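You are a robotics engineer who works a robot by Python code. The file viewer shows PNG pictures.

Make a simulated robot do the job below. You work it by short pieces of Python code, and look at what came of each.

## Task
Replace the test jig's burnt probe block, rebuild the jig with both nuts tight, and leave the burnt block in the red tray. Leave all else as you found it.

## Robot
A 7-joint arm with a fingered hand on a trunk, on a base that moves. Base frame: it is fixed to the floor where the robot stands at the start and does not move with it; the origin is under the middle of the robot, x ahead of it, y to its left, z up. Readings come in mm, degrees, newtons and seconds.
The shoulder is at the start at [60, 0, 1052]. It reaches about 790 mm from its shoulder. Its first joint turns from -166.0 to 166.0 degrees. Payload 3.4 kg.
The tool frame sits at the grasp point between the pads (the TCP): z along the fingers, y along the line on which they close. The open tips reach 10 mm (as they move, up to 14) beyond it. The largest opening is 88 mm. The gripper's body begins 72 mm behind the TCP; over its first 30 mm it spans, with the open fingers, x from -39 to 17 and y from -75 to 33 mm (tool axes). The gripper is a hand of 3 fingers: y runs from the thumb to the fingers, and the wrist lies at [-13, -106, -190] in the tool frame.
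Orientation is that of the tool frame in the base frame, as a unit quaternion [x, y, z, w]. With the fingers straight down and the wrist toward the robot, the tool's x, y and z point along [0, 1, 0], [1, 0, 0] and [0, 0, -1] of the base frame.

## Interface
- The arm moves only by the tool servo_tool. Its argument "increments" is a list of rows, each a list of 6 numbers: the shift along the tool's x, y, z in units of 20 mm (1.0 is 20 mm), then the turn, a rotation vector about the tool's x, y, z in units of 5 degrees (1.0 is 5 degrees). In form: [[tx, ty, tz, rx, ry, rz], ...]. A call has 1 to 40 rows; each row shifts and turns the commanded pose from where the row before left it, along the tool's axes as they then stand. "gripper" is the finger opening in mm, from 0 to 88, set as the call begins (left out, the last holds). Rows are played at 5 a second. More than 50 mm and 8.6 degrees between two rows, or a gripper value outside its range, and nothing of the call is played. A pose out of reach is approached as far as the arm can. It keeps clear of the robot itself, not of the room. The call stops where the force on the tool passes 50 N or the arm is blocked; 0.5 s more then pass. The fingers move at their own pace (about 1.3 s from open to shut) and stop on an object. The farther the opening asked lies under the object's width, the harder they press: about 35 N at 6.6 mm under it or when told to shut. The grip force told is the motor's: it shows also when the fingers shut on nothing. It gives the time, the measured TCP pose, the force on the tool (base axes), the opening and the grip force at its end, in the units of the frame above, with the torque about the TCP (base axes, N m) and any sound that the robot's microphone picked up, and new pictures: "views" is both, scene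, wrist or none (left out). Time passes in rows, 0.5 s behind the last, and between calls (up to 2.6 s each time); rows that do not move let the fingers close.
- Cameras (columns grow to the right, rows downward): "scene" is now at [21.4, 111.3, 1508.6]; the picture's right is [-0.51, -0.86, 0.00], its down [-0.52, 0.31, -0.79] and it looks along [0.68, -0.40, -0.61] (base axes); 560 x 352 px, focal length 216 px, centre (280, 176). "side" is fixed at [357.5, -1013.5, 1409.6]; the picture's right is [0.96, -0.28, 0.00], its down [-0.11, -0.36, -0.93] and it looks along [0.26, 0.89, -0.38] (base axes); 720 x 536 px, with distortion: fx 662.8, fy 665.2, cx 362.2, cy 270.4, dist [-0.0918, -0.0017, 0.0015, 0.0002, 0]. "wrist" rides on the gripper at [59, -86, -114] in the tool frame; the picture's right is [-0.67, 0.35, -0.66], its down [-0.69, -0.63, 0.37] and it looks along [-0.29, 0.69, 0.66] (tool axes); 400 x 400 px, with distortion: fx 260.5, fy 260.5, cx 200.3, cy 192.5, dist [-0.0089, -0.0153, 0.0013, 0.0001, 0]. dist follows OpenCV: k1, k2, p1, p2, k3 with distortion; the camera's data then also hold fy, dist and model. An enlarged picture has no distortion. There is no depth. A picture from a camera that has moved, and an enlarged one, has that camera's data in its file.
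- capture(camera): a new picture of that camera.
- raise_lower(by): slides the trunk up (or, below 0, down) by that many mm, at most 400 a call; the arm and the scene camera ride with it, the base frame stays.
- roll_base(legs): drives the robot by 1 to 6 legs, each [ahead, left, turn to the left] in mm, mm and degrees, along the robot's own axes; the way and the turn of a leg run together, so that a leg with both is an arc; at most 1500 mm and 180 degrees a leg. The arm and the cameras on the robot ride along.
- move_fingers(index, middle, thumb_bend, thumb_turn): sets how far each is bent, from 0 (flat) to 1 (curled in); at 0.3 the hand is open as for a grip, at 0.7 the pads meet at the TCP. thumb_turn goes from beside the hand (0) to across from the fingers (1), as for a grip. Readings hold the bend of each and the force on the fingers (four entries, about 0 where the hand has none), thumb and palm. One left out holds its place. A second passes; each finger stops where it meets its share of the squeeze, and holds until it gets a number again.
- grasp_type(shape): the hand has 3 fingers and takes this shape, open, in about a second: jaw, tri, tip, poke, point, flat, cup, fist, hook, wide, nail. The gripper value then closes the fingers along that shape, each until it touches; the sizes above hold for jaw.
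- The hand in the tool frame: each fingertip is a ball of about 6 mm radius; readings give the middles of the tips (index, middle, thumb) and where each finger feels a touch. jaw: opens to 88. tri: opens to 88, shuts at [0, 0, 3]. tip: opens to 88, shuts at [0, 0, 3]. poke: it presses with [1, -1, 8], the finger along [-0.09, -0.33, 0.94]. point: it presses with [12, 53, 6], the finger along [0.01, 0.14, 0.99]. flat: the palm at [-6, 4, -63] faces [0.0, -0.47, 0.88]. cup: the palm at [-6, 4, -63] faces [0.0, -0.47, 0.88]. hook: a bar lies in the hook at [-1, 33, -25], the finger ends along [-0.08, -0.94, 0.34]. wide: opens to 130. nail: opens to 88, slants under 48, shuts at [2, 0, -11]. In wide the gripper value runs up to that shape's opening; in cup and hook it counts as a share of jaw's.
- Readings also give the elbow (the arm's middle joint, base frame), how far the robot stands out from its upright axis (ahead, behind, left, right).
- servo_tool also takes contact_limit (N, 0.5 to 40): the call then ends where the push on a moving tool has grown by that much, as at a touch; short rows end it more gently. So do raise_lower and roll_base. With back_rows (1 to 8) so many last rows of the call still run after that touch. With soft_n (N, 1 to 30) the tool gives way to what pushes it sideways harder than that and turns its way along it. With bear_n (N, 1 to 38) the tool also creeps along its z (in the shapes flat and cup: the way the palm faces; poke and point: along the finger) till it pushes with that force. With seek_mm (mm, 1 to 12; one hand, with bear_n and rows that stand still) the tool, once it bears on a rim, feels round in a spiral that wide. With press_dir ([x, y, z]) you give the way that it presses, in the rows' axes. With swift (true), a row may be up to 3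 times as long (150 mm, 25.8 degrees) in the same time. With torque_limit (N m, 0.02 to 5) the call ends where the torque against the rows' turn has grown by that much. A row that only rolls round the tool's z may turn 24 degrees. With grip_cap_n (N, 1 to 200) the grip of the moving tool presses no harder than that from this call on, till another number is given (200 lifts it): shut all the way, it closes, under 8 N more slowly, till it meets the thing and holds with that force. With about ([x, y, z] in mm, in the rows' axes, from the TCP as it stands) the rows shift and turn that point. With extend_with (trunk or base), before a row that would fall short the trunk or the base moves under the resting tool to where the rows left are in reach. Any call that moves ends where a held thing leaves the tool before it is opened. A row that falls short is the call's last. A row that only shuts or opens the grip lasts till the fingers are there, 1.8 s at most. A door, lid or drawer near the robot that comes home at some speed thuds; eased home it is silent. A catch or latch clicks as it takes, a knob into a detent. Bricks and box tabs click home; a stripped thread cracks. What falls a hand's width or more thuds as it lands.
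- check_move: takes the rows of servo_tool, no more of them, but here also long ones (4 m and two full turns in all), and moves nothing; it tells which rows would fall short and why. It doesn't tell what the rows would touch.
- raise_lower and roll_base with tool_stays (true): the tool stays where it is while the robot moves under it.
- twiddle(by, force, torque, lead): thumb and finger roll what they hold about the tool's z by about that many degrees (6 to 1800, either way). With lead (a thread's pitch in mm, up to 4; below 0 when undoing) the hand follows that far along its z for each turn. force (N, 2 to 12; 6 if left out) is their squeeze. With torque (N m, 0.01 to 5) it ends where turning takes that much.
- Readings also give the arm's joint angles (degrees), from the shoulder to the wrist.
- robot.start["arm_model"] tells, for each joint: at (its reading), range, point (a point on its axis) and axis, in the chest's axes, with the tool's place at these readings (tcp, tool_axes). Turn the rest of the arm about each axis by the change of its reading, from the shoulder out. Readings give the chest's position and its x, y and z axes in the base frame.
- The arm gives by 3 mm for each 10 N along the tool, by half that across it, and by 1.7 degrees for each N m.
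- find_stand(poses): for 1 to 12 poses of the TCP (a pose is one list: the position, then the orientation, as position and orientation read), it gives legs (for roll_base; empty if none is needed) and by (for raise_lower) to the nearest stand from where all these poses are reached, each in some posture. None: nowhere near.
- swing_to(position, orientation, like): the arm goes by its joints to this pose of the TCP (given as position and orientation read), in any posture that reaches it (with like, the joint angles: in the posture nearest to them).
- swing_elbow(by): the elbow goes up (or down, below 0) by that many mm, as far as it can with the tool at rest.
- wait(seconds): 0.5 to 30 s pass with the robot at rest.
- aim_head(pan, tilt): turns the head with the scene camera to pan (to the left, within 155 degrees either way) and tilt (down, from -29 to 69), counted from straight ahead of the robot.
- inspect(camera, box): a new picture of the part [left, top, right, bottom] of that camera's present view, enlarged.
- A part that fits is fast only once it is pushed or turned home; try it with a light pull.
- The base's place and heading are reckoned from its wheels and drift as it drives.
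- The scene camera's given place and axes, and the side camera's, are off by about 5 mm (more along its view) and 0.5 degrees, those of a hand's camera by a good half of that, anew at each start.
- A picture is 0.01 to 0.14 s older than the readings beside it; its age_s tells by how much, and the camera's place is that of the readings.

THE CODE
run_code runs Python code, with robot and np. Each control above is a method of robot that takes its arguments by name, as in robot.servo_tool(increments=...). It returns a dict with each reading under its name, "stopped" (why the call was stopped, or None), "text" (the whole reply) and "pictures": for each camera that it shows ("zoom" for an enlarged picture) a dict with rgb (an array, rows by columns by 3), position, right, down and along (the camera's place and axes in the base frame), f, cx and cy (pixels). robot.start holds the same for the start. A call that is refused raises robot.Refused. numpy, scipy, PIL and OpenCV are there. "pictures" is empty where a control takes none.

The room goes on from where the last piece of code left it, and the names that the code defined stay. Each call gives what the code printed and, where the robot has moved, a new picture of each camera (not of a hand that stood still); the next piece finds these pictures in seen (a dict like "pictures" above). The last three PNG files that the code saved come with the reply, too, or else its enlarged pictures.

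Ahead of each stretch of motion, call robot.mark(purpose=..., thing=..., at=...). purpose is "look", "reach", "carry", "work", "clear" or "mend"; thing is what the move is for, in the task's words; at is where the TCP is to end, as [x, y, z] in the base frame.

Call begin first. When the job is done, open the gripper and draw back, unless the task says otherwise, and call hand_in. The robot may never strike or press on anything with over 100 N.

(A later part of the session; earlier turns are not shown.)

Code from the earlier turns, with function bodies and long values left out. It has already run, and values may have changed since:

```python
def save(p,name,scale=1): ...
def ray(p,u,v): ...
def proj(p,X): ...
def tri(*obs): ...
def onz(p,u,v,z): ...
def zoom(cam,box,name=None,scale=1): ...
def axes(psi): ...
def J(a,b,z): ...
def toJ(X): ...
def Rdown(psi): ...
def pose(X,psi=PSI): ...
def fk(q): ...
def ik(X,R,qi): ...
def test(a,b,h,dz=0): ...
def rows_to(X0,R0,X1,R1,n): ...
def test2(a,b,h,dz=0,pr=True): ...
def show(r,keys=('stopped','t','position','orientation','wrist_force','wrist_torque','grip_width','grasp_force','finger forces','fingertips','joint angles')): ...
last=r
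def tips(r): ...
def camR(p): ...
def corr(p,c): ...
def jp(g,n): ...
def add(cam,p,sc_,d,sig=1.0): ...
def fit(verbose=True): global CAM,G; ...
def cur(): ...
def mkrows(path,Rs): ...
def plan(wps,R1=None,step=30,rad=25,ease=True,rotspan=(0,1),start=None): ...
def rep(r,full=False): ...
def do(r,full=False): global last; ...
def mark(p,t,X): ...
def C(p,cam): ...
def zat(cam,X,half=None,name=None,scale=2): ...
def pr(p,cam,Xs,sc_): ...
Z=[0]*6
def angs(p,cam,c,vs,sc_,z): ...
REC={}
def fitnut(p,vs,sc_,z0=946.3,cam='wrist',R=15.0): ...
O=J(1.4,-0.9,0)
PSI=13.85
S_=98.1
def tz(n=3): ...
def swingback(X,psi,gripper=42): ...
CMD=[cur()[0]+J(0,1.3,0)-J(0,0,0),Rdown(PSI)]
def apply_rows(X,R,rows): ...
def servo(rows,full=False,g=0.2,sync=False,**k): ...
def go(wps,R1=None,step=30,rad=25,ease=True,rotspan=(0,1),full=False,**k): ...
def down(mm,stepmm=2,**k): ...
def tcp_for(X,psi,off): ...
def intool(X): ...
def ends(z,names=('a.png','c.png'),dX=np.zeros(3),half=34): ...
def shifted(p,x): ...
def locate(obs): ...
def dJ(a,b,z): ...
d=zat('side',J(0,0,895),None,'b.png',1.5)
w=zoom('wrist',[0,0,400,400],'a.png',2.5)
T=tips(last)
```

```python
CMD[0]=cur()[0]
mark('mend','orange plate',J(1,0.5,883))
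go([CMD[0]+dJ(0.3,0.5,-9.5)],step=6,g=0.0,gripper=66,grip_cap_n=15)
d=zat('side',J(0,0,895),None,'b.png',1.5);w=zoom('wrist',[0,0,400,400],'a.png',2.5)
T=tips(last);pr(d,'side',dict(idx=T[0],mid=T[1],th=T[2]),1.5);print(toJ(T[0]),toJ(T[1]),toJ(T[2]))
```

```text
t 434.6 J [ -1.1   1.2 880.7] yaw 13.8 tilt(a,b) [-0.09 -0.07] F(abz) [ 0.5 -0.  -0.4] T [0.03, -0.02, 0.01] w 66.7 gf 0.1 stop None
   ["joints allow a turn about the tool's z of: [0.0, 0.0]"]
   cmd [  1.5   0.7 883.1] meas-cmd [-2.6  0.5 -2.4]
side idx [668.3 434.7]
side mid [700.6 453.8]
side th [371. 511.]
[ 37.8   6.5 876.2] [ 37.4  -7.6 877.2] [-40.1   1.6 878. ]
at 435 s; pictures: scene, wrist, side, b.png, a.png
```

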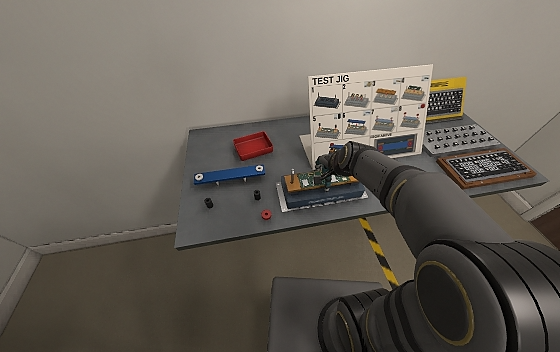

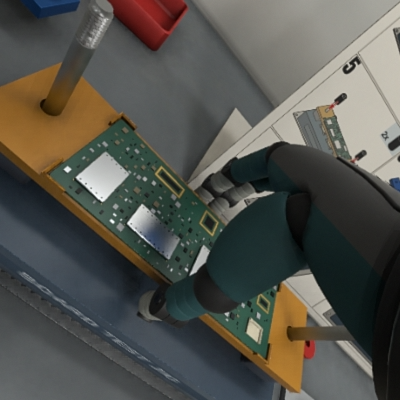

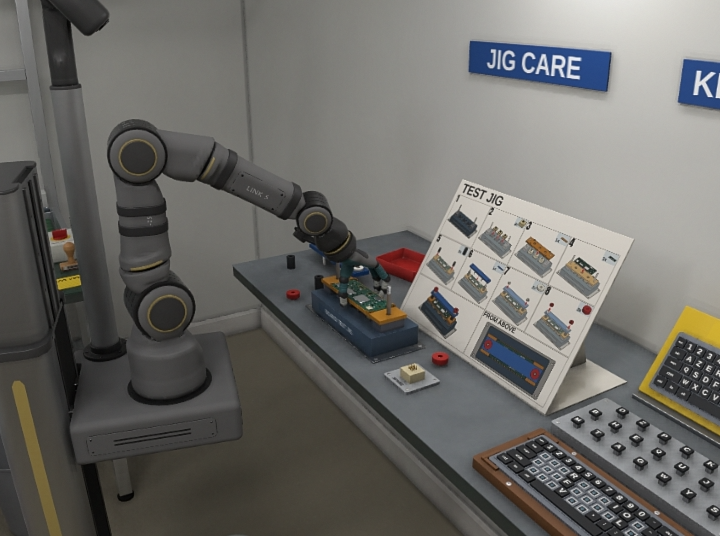

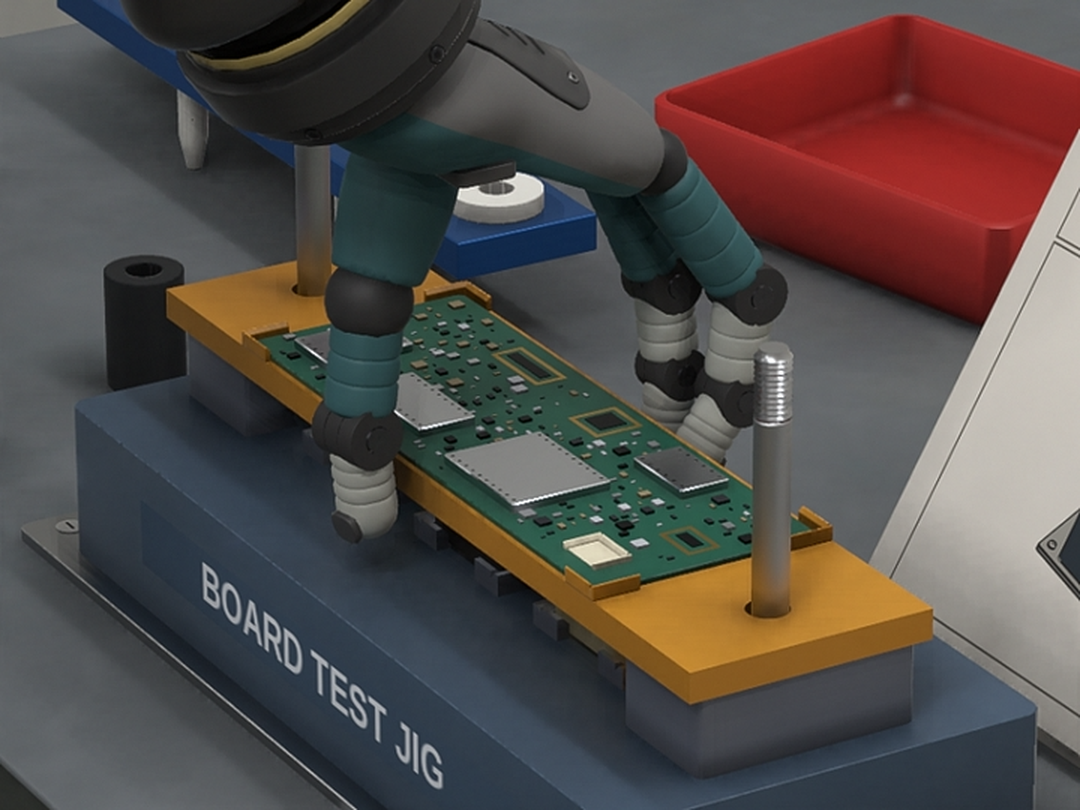

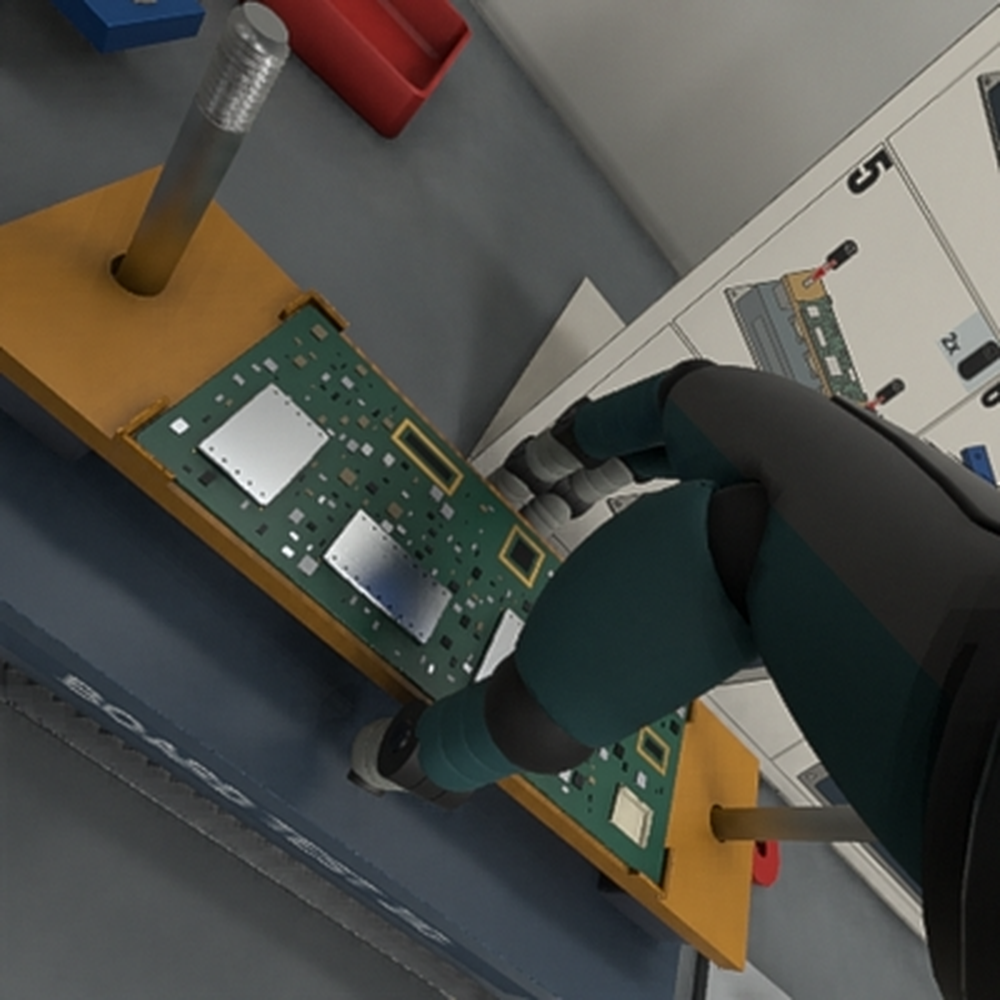

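```python
CMD[0]=J(-0.6,2.5,880.7)
go([CMD[0]+dJ(1.6,-0.5,3.2)],step=6,g=0.0)
d=zat('side',J(0,0,895),None,'b.png',1.5)
T=tips(last);pr(d,'side',dict(idx=T[0],mid=T[1],th=T[2]),1.5);print(toJ(T[0]),toJ(T[1]),toJ(T[2]))
```

```text
t 435.2 J [  1.7   2.8 883.4] yaw 13.8 tilt(a,b) [-0.09 -0.07] F(abz) [0.4 0.3 0.4] T [-0.03, 0.04, 0.0] w 67.0 gf 0.0 stop None
   ["joints allow a turn about the tool's z of: [0.0, 0.0]"]
   cmd [  1.    2.  883.9] meas-cmd [ 0.7  0.8 -0.5]
side idx [675.5 418.2]
side mid [707.9 437.1]
side th [378.1 493.9]
[ 40.6   8.2 878.9] [ 40.2  -5.9 879.9] [-38.    2.4 881.2]
at 435 s; pictures: scene, wrist, side, b.png
```

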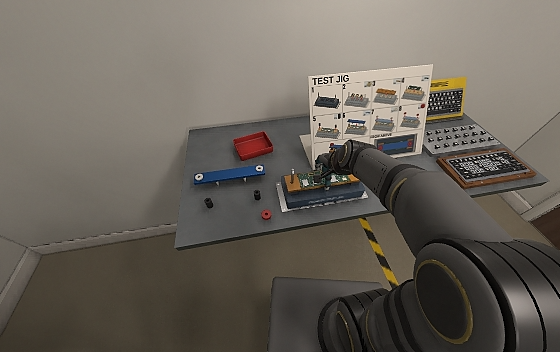

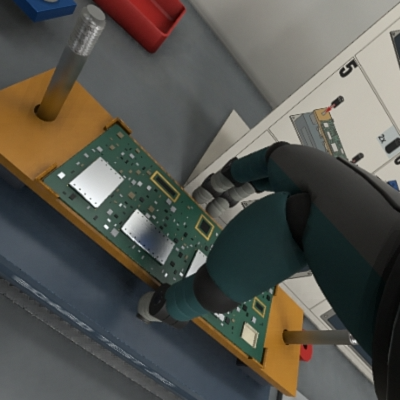

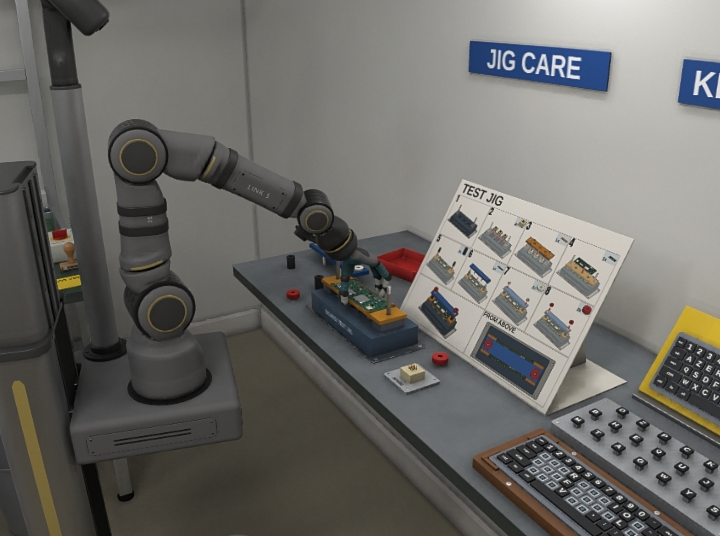

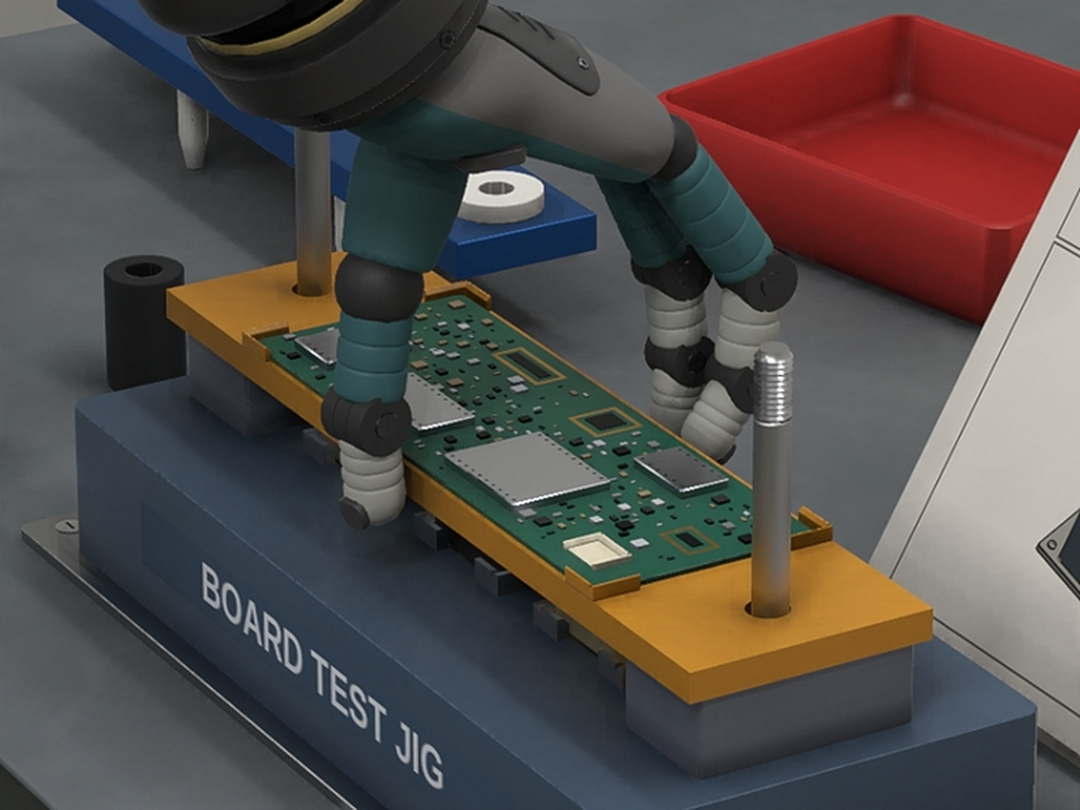

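```python
servo([[0,0,-0.04,0,0,0]]+[Z]*4,gripper=0,grip_cap_n=15,full=True,g=0)
REC['plate_grip']=(cur(),[CMD[0].copy(),CMD[1]])
d=zat('side',J(0,0,895),None,'c.png',1.5);wP0=zoom('wrist',[0,0,400,400])
mark('carry','orange plate',J(10,283,855))
down(-12,1.5,g=0.0,contact_limit=8,full=True)
d=zat('side',J(0,0,895),None,'b.png',1.5);w=zoom('wrist',[0,0,400,400],'a.png',2.5)
```

```text
t 436.7 J [  2.2   2.8 882.8] yaw 13.8 tilt(a,b) [-0.09 -0.07] F(abz) [ 0.5 -0.2 -0.1] T [0.03, -0.03, -0.04] w 52.8 gf 14.8 stop None
   [8.9, 4.7, 0.0, 0.0, 13.1, 0.0] [[5.0, 29.8, 2.9], [-8.3, 30.5, 2.9], [0.0, -36.8, 2.9]] [-13.9, -8.8, -10.6, 129.6, 12.7, 23.3, -21.2] [252.5, 69.8, 941.7]
   ['mean force: [0.7, 0.07, -0.03]', 'touch: [[4.8, 26.4, 3.3], [-8.7, 26.7, 3.3], [0.2, -31.3, 3.3]]', "joints allow a turn about the tool's z of: [0.0, 0.0]"]
   cmd [  1.    2.  884.7] meas-cmd [ 1.2  0.8 -1.9]
t 439.0 J [  1.6   2.6 895.4] yaw 13.8 tilt(a,b) [-0.09 -0.07] F(abz) [ 1.4  0.8 -1.2] T [0.01, -0.01, 0.03] w 51.6 gf 15.2 stop None
   [9.6, 5.5, 0.0, 0.1, 14.6, 0.0] [[5.0, 29.8, 2.9], [-8.3, 30.5, 2.9], [0.0, -36.8, 2.9]] [-13.3, -10.0, -10.0, 128.3, 11.2, 25.7, -19.6] [252.6, 69.8, 941.7]
   ['touch: [[5.0, 26.3, 3.0], [-8.9, 25.8, 3.1], [-0.2, -32.2, 2.9]]', "joints allow a turn about the tool's z of: [0.0, -160.0]"]
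   cmd [  1.    2.  896.7] meas-cmd [ 0.6  0.6 -1.3]
at 439 s; pictures: scene, wrist, side, c.png, b.png, a.png
```

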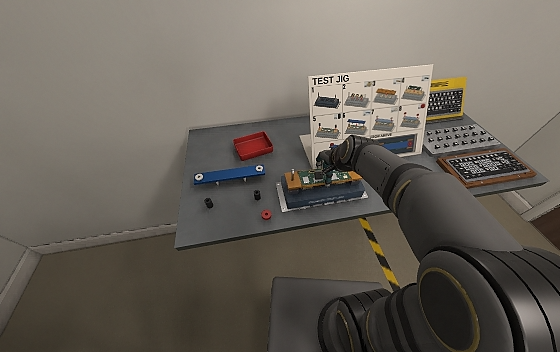

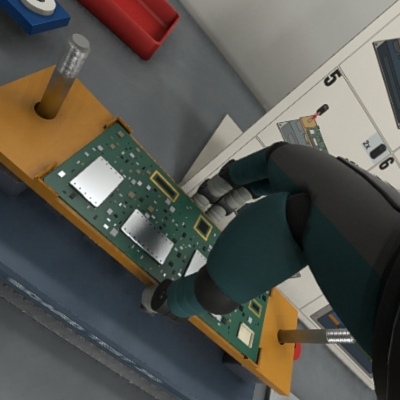

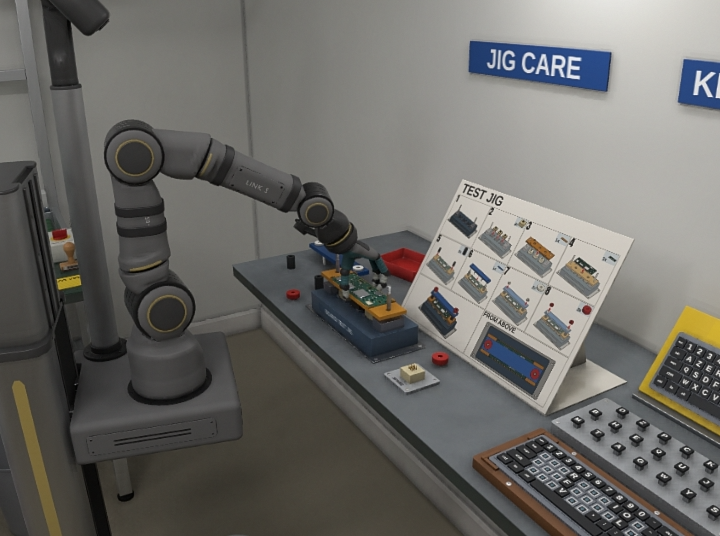

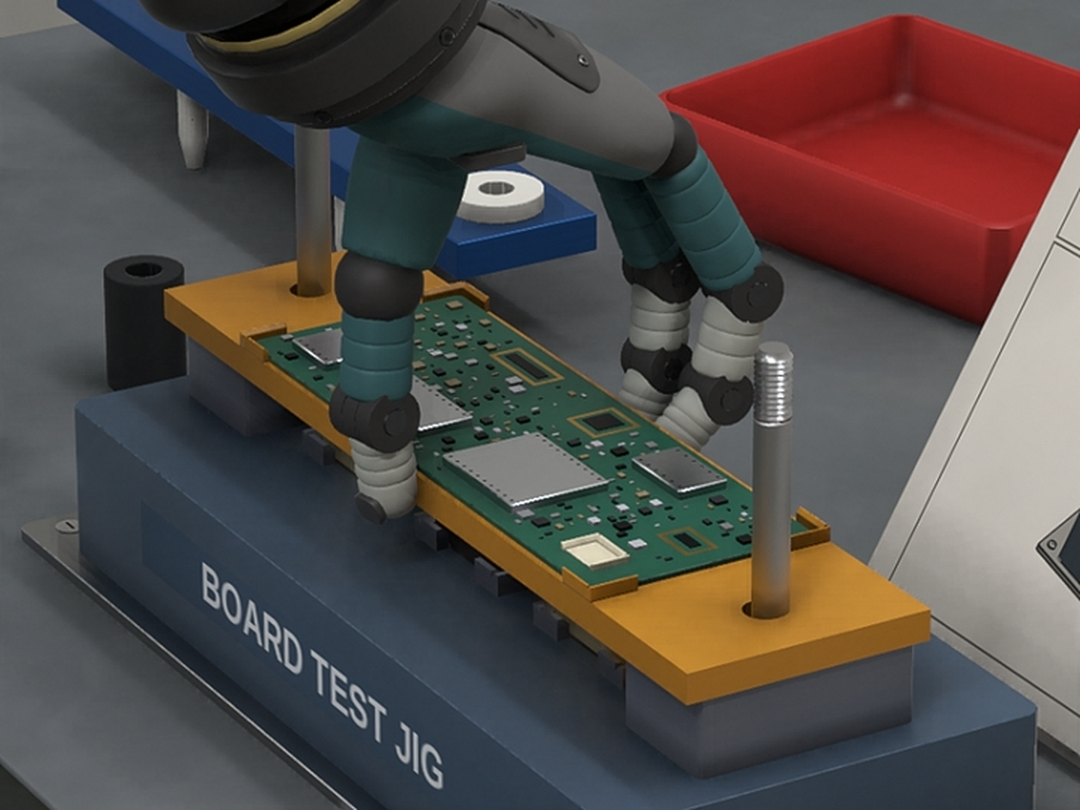

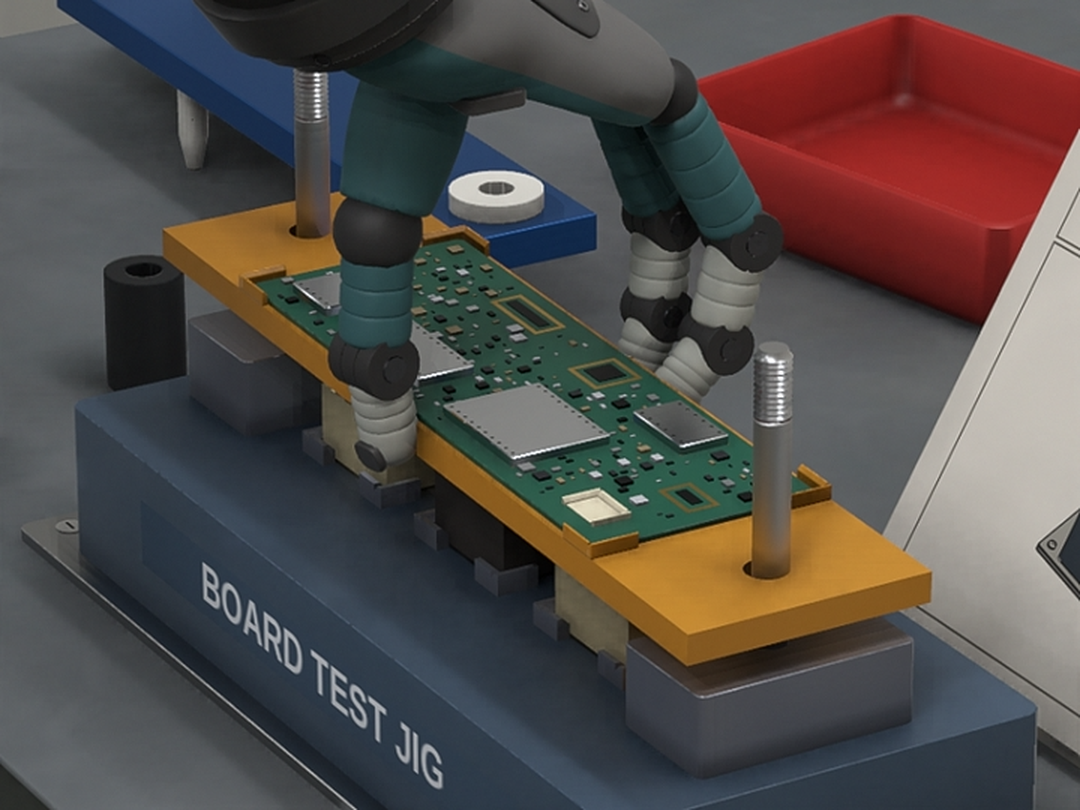

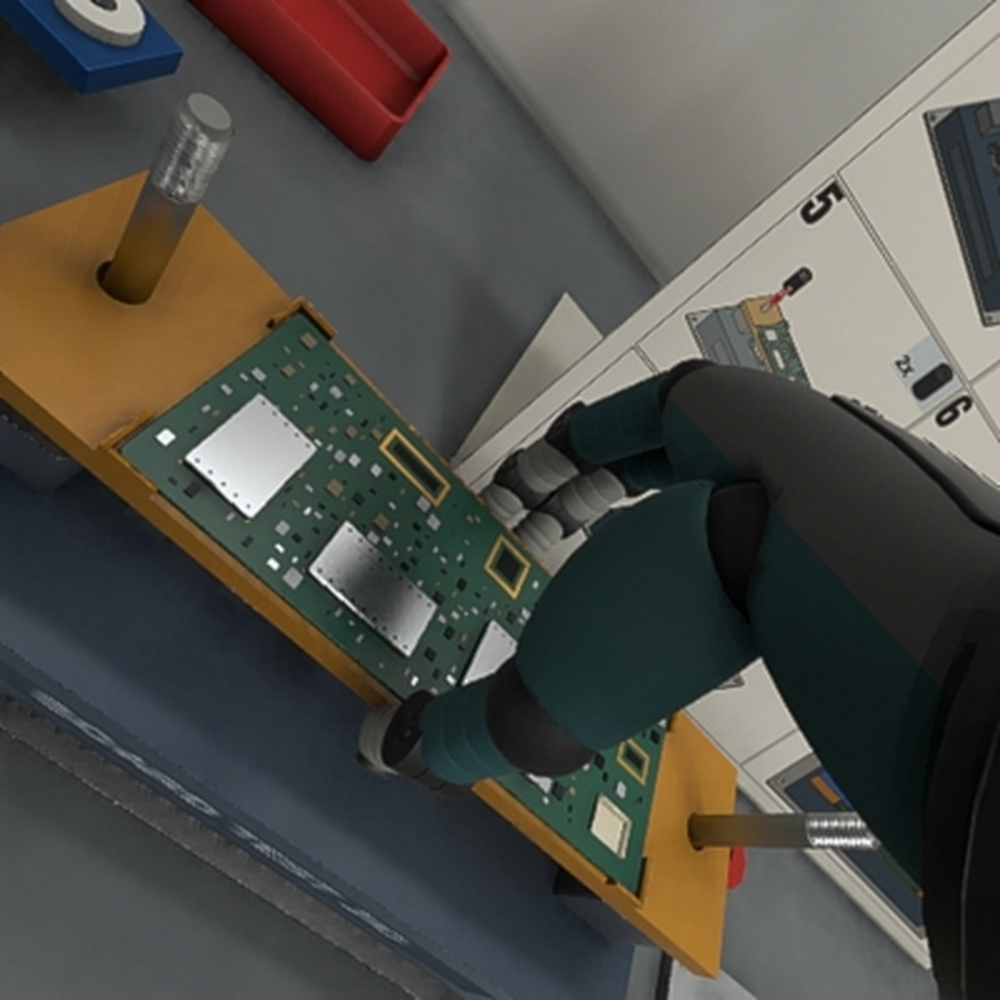

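```python
go([CMD[0]+dJ(1.4,-0.5,5),CMD[0]+dJ(1.4,-0.5,30)],step=5,g=0.0,contact_limit=6,full=True,ease=False)
d=zat('side',J(0,0,915),None,'b.png',1.5);w=zoom('wrist',[0,0,400,400],'a.png',2.5)
```

```text
t 441.0 J [  3.2   1.6 926.5] yaw 13.8 tilt(a,b) [-0.09 -0.07] F(abz) [ 0.5  0.2 -2.1] T [0.05, 0.0, 0.02] w 51.6 gf 15.3 stop None
   [9.5, 5.4, 0.1, 0.0, 14.7, 0.1] [[5.0, 29.8, 2.9], [-8.3, 30.5, 2.9], [0.0, -36.8, 2.9]] [-12.4, -12.0, -8.9, 124.4, 8.9, 31.4, -17.0] [252.5, 69.8, 941.7]
   ['touch: [[5.5, 26.9, 2.6], [-9.2, 25.5, 2.9], [0.8, -32.1, 2.8]]', "joints allow a turn about the tool's z of: [160.0, -150.0]"]
   cmd [  2.4   1.5 926.7] meas-cmd [ 0.8  0.1 -0.2]
at 441 s; pictures: scene, wrist, side, b.png, a.png
```

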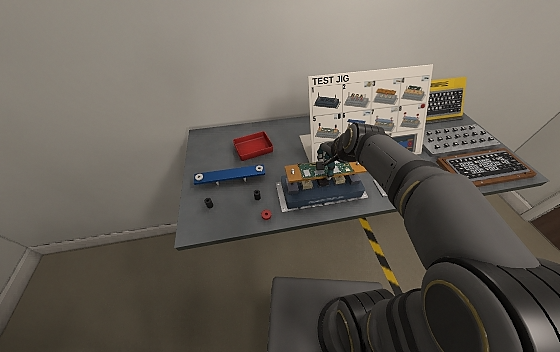

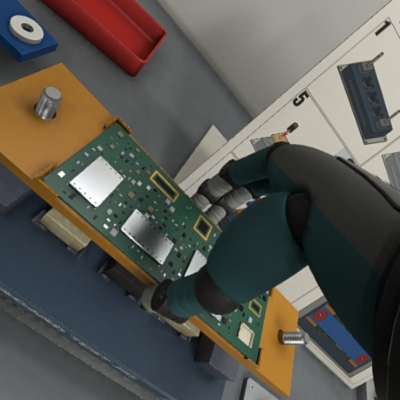

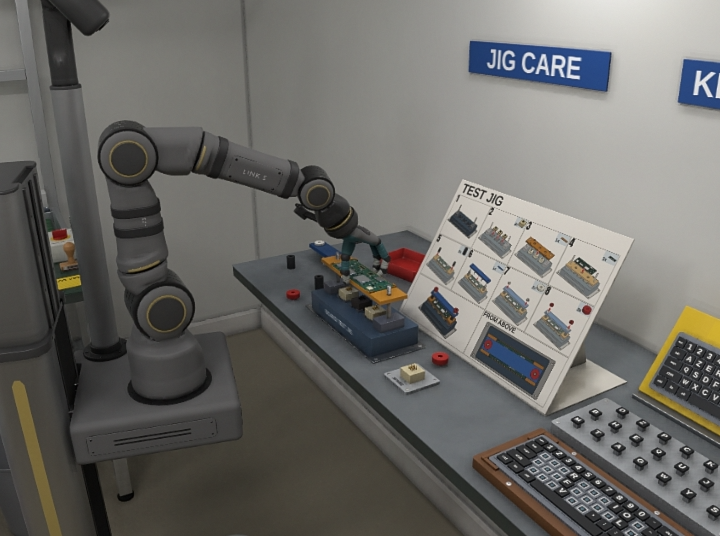

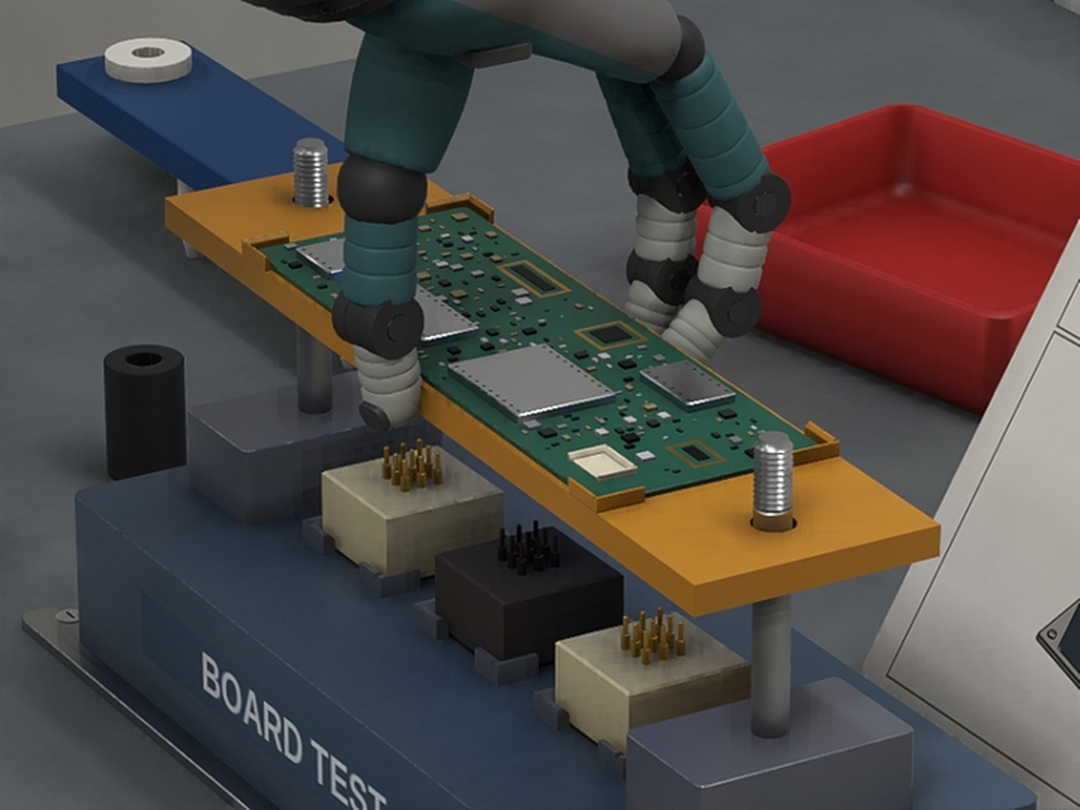

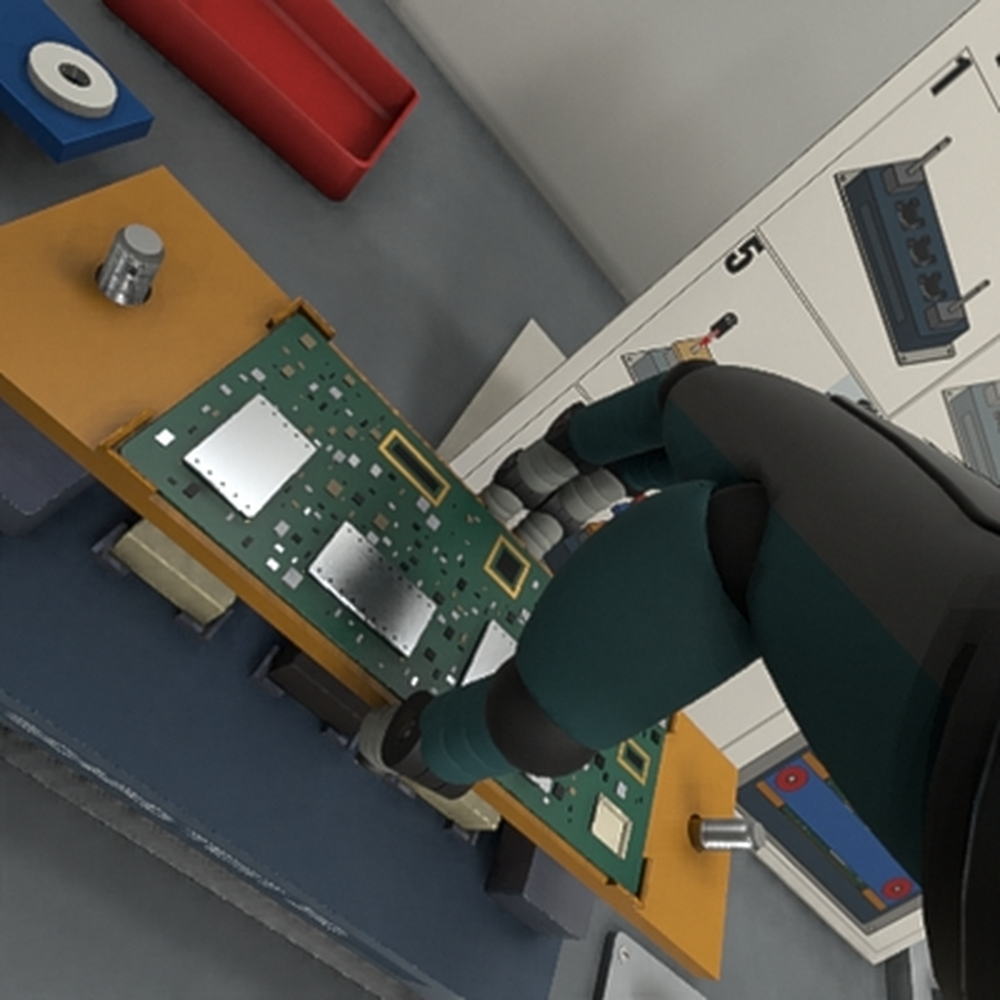

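```python
x0=toJ(CMD[0])
mark('carry','orange plate',J(12.5,284,854))
down(-28,4,g=0.0,contact_limit=6)
if not last['stopped']:
    rows=plan([J(x0[0],x0[1],985),J(12.5,284,985),J(12.5,284,868)],step=26,rad=35,start=tuple(CMD))
    print(len(rows));servo(rows,full=True,g=0.05)
d=zat('side',cur()[0],None,'b.png',1.5);w=zoom('wrist',[0,0,400,400],'a.png',2.5);s=zat('scene',cur()[0],70,'c.png',2)
```

```text
t 443.0 J [  4.    1.  954.8] yaw 13.8 tilt(a,b) [-0.09 -0.07] F(abz) [-0.4 -0.3 -0.3] T [0.01, -0.02, 0.02] w 51.6 gf 15.0 stop None
   ['touch: [[5.4, 26.7, 2.7], [-10.2, 26.0, 4.7], [0.0, -31.8, 3.4]]', "joints allow a turn about the tool's z of: [150.0, -130.0]"]
   cmd [  2.4   1.5 954.7] meas-cmd [ 1.6 -0.5  0.1]
24
t 448.3 J [ 13.3 285.2 866.8] yaw 13.8 tilt(a,b) [-0.09 -0.07] F(abz) [-0.1  1.1 -1.8] T [0.0, 0.01, -0.01] w 51.5 gf 15.0 stop None
   [9.5, 5.4, 0.1, 0.0, 15.0, 0.0] [[5.0, 29.8, 2.9], [-8.5, 29.2, 3.5], [0.0, -36.8, 2.9]] [-25.2, 12.1, 29.9, 111.3, -49.6, 38.3, 73.6] [252.5, 70.3, 941.7]
   ['touch: [[4.5, 26.2, 3.0], [-9.6, 27.0, 3.4], [-0.1, -32.0, 3.6]]', "joints allow a turn about the tool's z of: [110.0, -20.0]"]
   cmd [ 12.5 284.  868. ] meas-cmd [ 0.8  1.2 -1.2]
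at 448 s; pictures: scene, wrist, side, b.png, a.png, c.png
```

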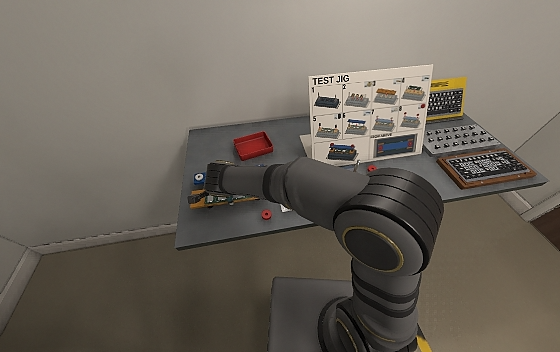

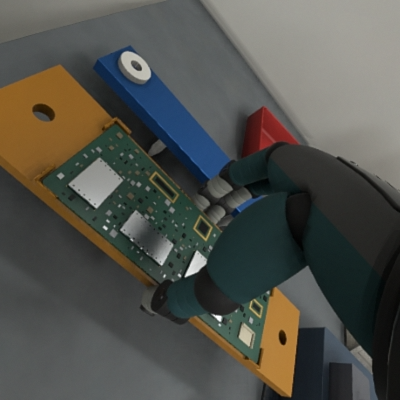

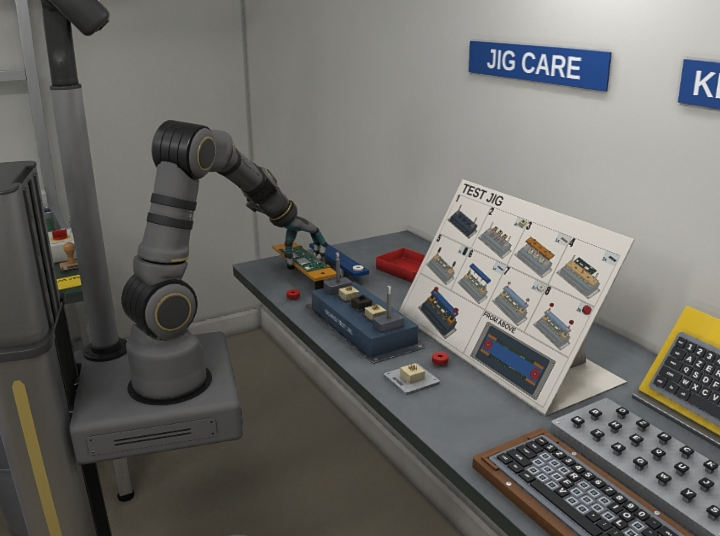

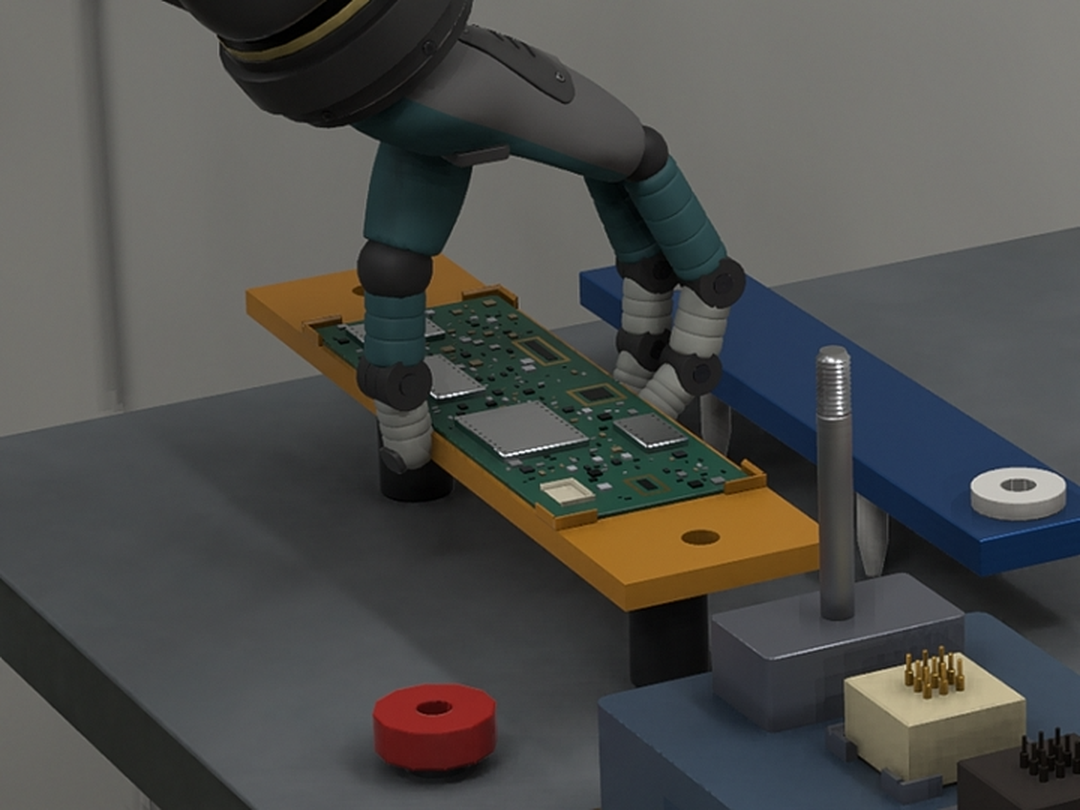

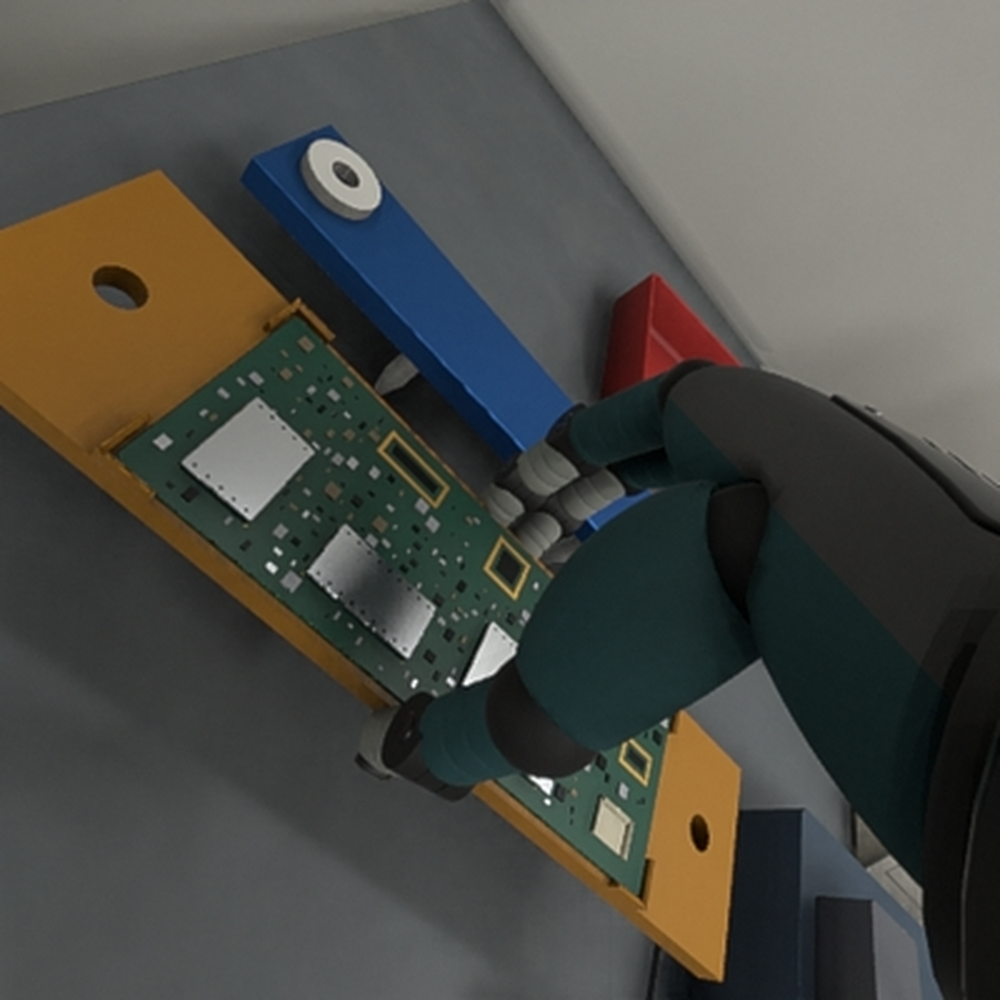

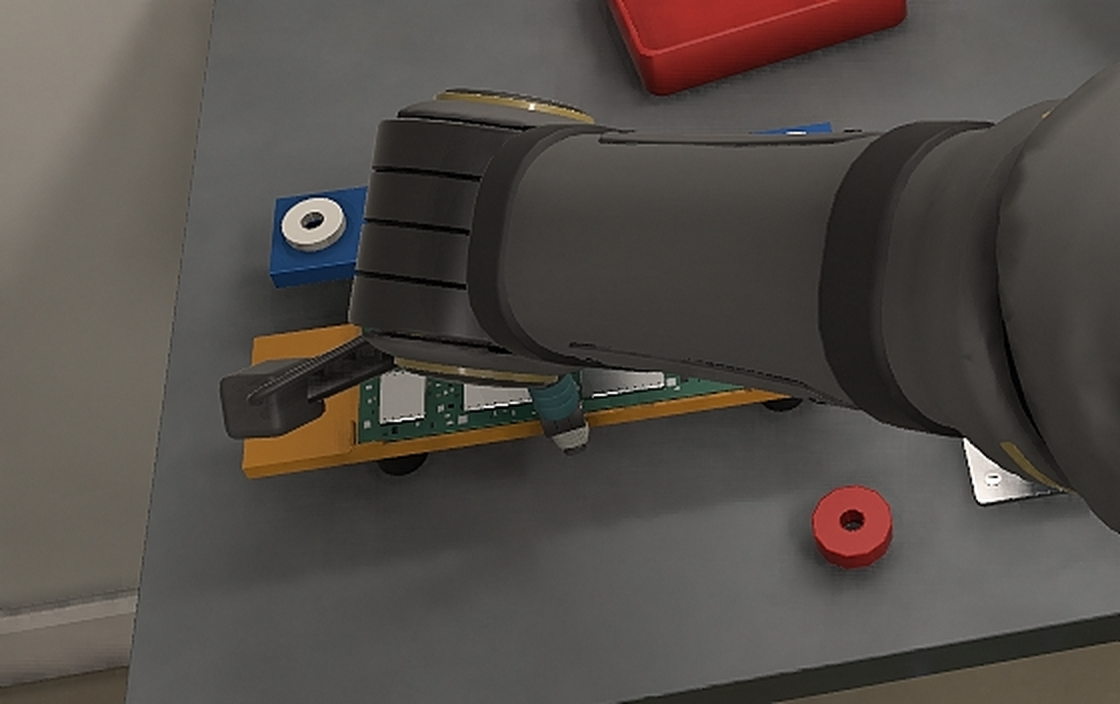

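```python
def onb(p,u,v,b):
    o,dd=ray(p,u,v);A,B=axes(PSI);t=(b-(o-O)@B)/(dd@B);return toJ(o+t*dd)
ps=C(d,'side');pw=C(w,'wrist')
hR=tri((ps,700/1.5,537/1.5),(pw,700/2.5,832/2.5));hL=tri((ps,371/1.5,290/1.5),(pw,120/2.5,287/2.5))
print('holes',toJ(hR[0]),hR[1],toJ(hL[0]),hL[1])
print('holes side',onb(ps,700/1.5,537/1.5,184.5),onb(ps,371/1.5,290/1.5,380.5))
print('spacers side',onb(ps,668/1.5,640/1.5,207),onb(ps,416/1.5,480/1.5,357))
```

```text
holes [  8.5 185.7 866. ] [0.1, 0.1] [  9.9 382.  868.9] [0.4, 0.4]
holes side [  7.8 184.5 866.6] [  9.6 380.5 869.6]
spacers side [  9.6 207.  830.6] [  9.9 357.  822.4]
at 448 s; pictures: none, as the robot has not moved
```

```python
go([CMD[0]+dJ(0.8,-0.8,-6)],step=8,g=0)
down(12,1.0,contact_limit=2.5,full=True)
d=zat('side',cur()[0],None,'b.png',1.5);w=zoom('wrist',[0,0,400,400],'a.png',2.5)
print(robot.wait(seconds=0.5)['text'].split('mean force')[1][:40])
```

```text
t 449.0 J [ 15.7 283.8 861.3] yaw 13.8 tilt(a,b) [-0.09 -0.07] F(abz) [-0.2 -0.  -0.5] T [-0.02, 0.0, 0.02] w 51.5 gf 15.4 stop None
   ['touch: [[5.2, 25.8, 3.1], [-9.6, 25.8, 2.9], [-0.8, -32.0, 3.3]]', "joints allow a turn about the tool's z of: [110.0, -20.0]"]
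   cmd [ 13.3 283.2 862. ] meas-cmd [ 2.4  0.6 -0.7]
t 451.2 J [ 13.9 282.7 855.5] yaw 13.8 tilt(a,b) [-0.09 -0.07] F(abz) [ 0.7  0.6 -0.9] T [0.0, 0.01, 0.01] w 51.5 gf 14.8 stop stopped in row 8: the force on the tool changed by as much as was asked; the commanded pose now lies on the row's line, as far along as the tool got
   [9.6, 5.6, 0.0, 0.1, 15.0, 0.0] [[5.0, 29.8, 2.9], [-8.5, 29.2, 3.5], [0.0, -36.8, 2.9]] [-25.7, 13.1, 29.2, 112.2, -51.7, 37.1, 75.7] [252.5, 70.2, 941.6]
   ['touch: [[4.7, 25.6, 3.1], [-8.5, 25.2, 3.4], [0.1, -32.2, 2.9]]', "joints allow a turn about the tool's z of: [110.0, -20.0]", "stopped in row 8: the force on the tool changed by as much as was asked; the commanded pose now lies on the row's line, as far along as the tool got"]
   cmd [ 13.3 283.2 855.5] meas-cmd [ 0.6 -0.5  0. ]
: [0.22, 0.13, -0.7]
wrist_torque: [0.0,
at 452 s; pictures: scene, wrist, side, b.png, a.png
```

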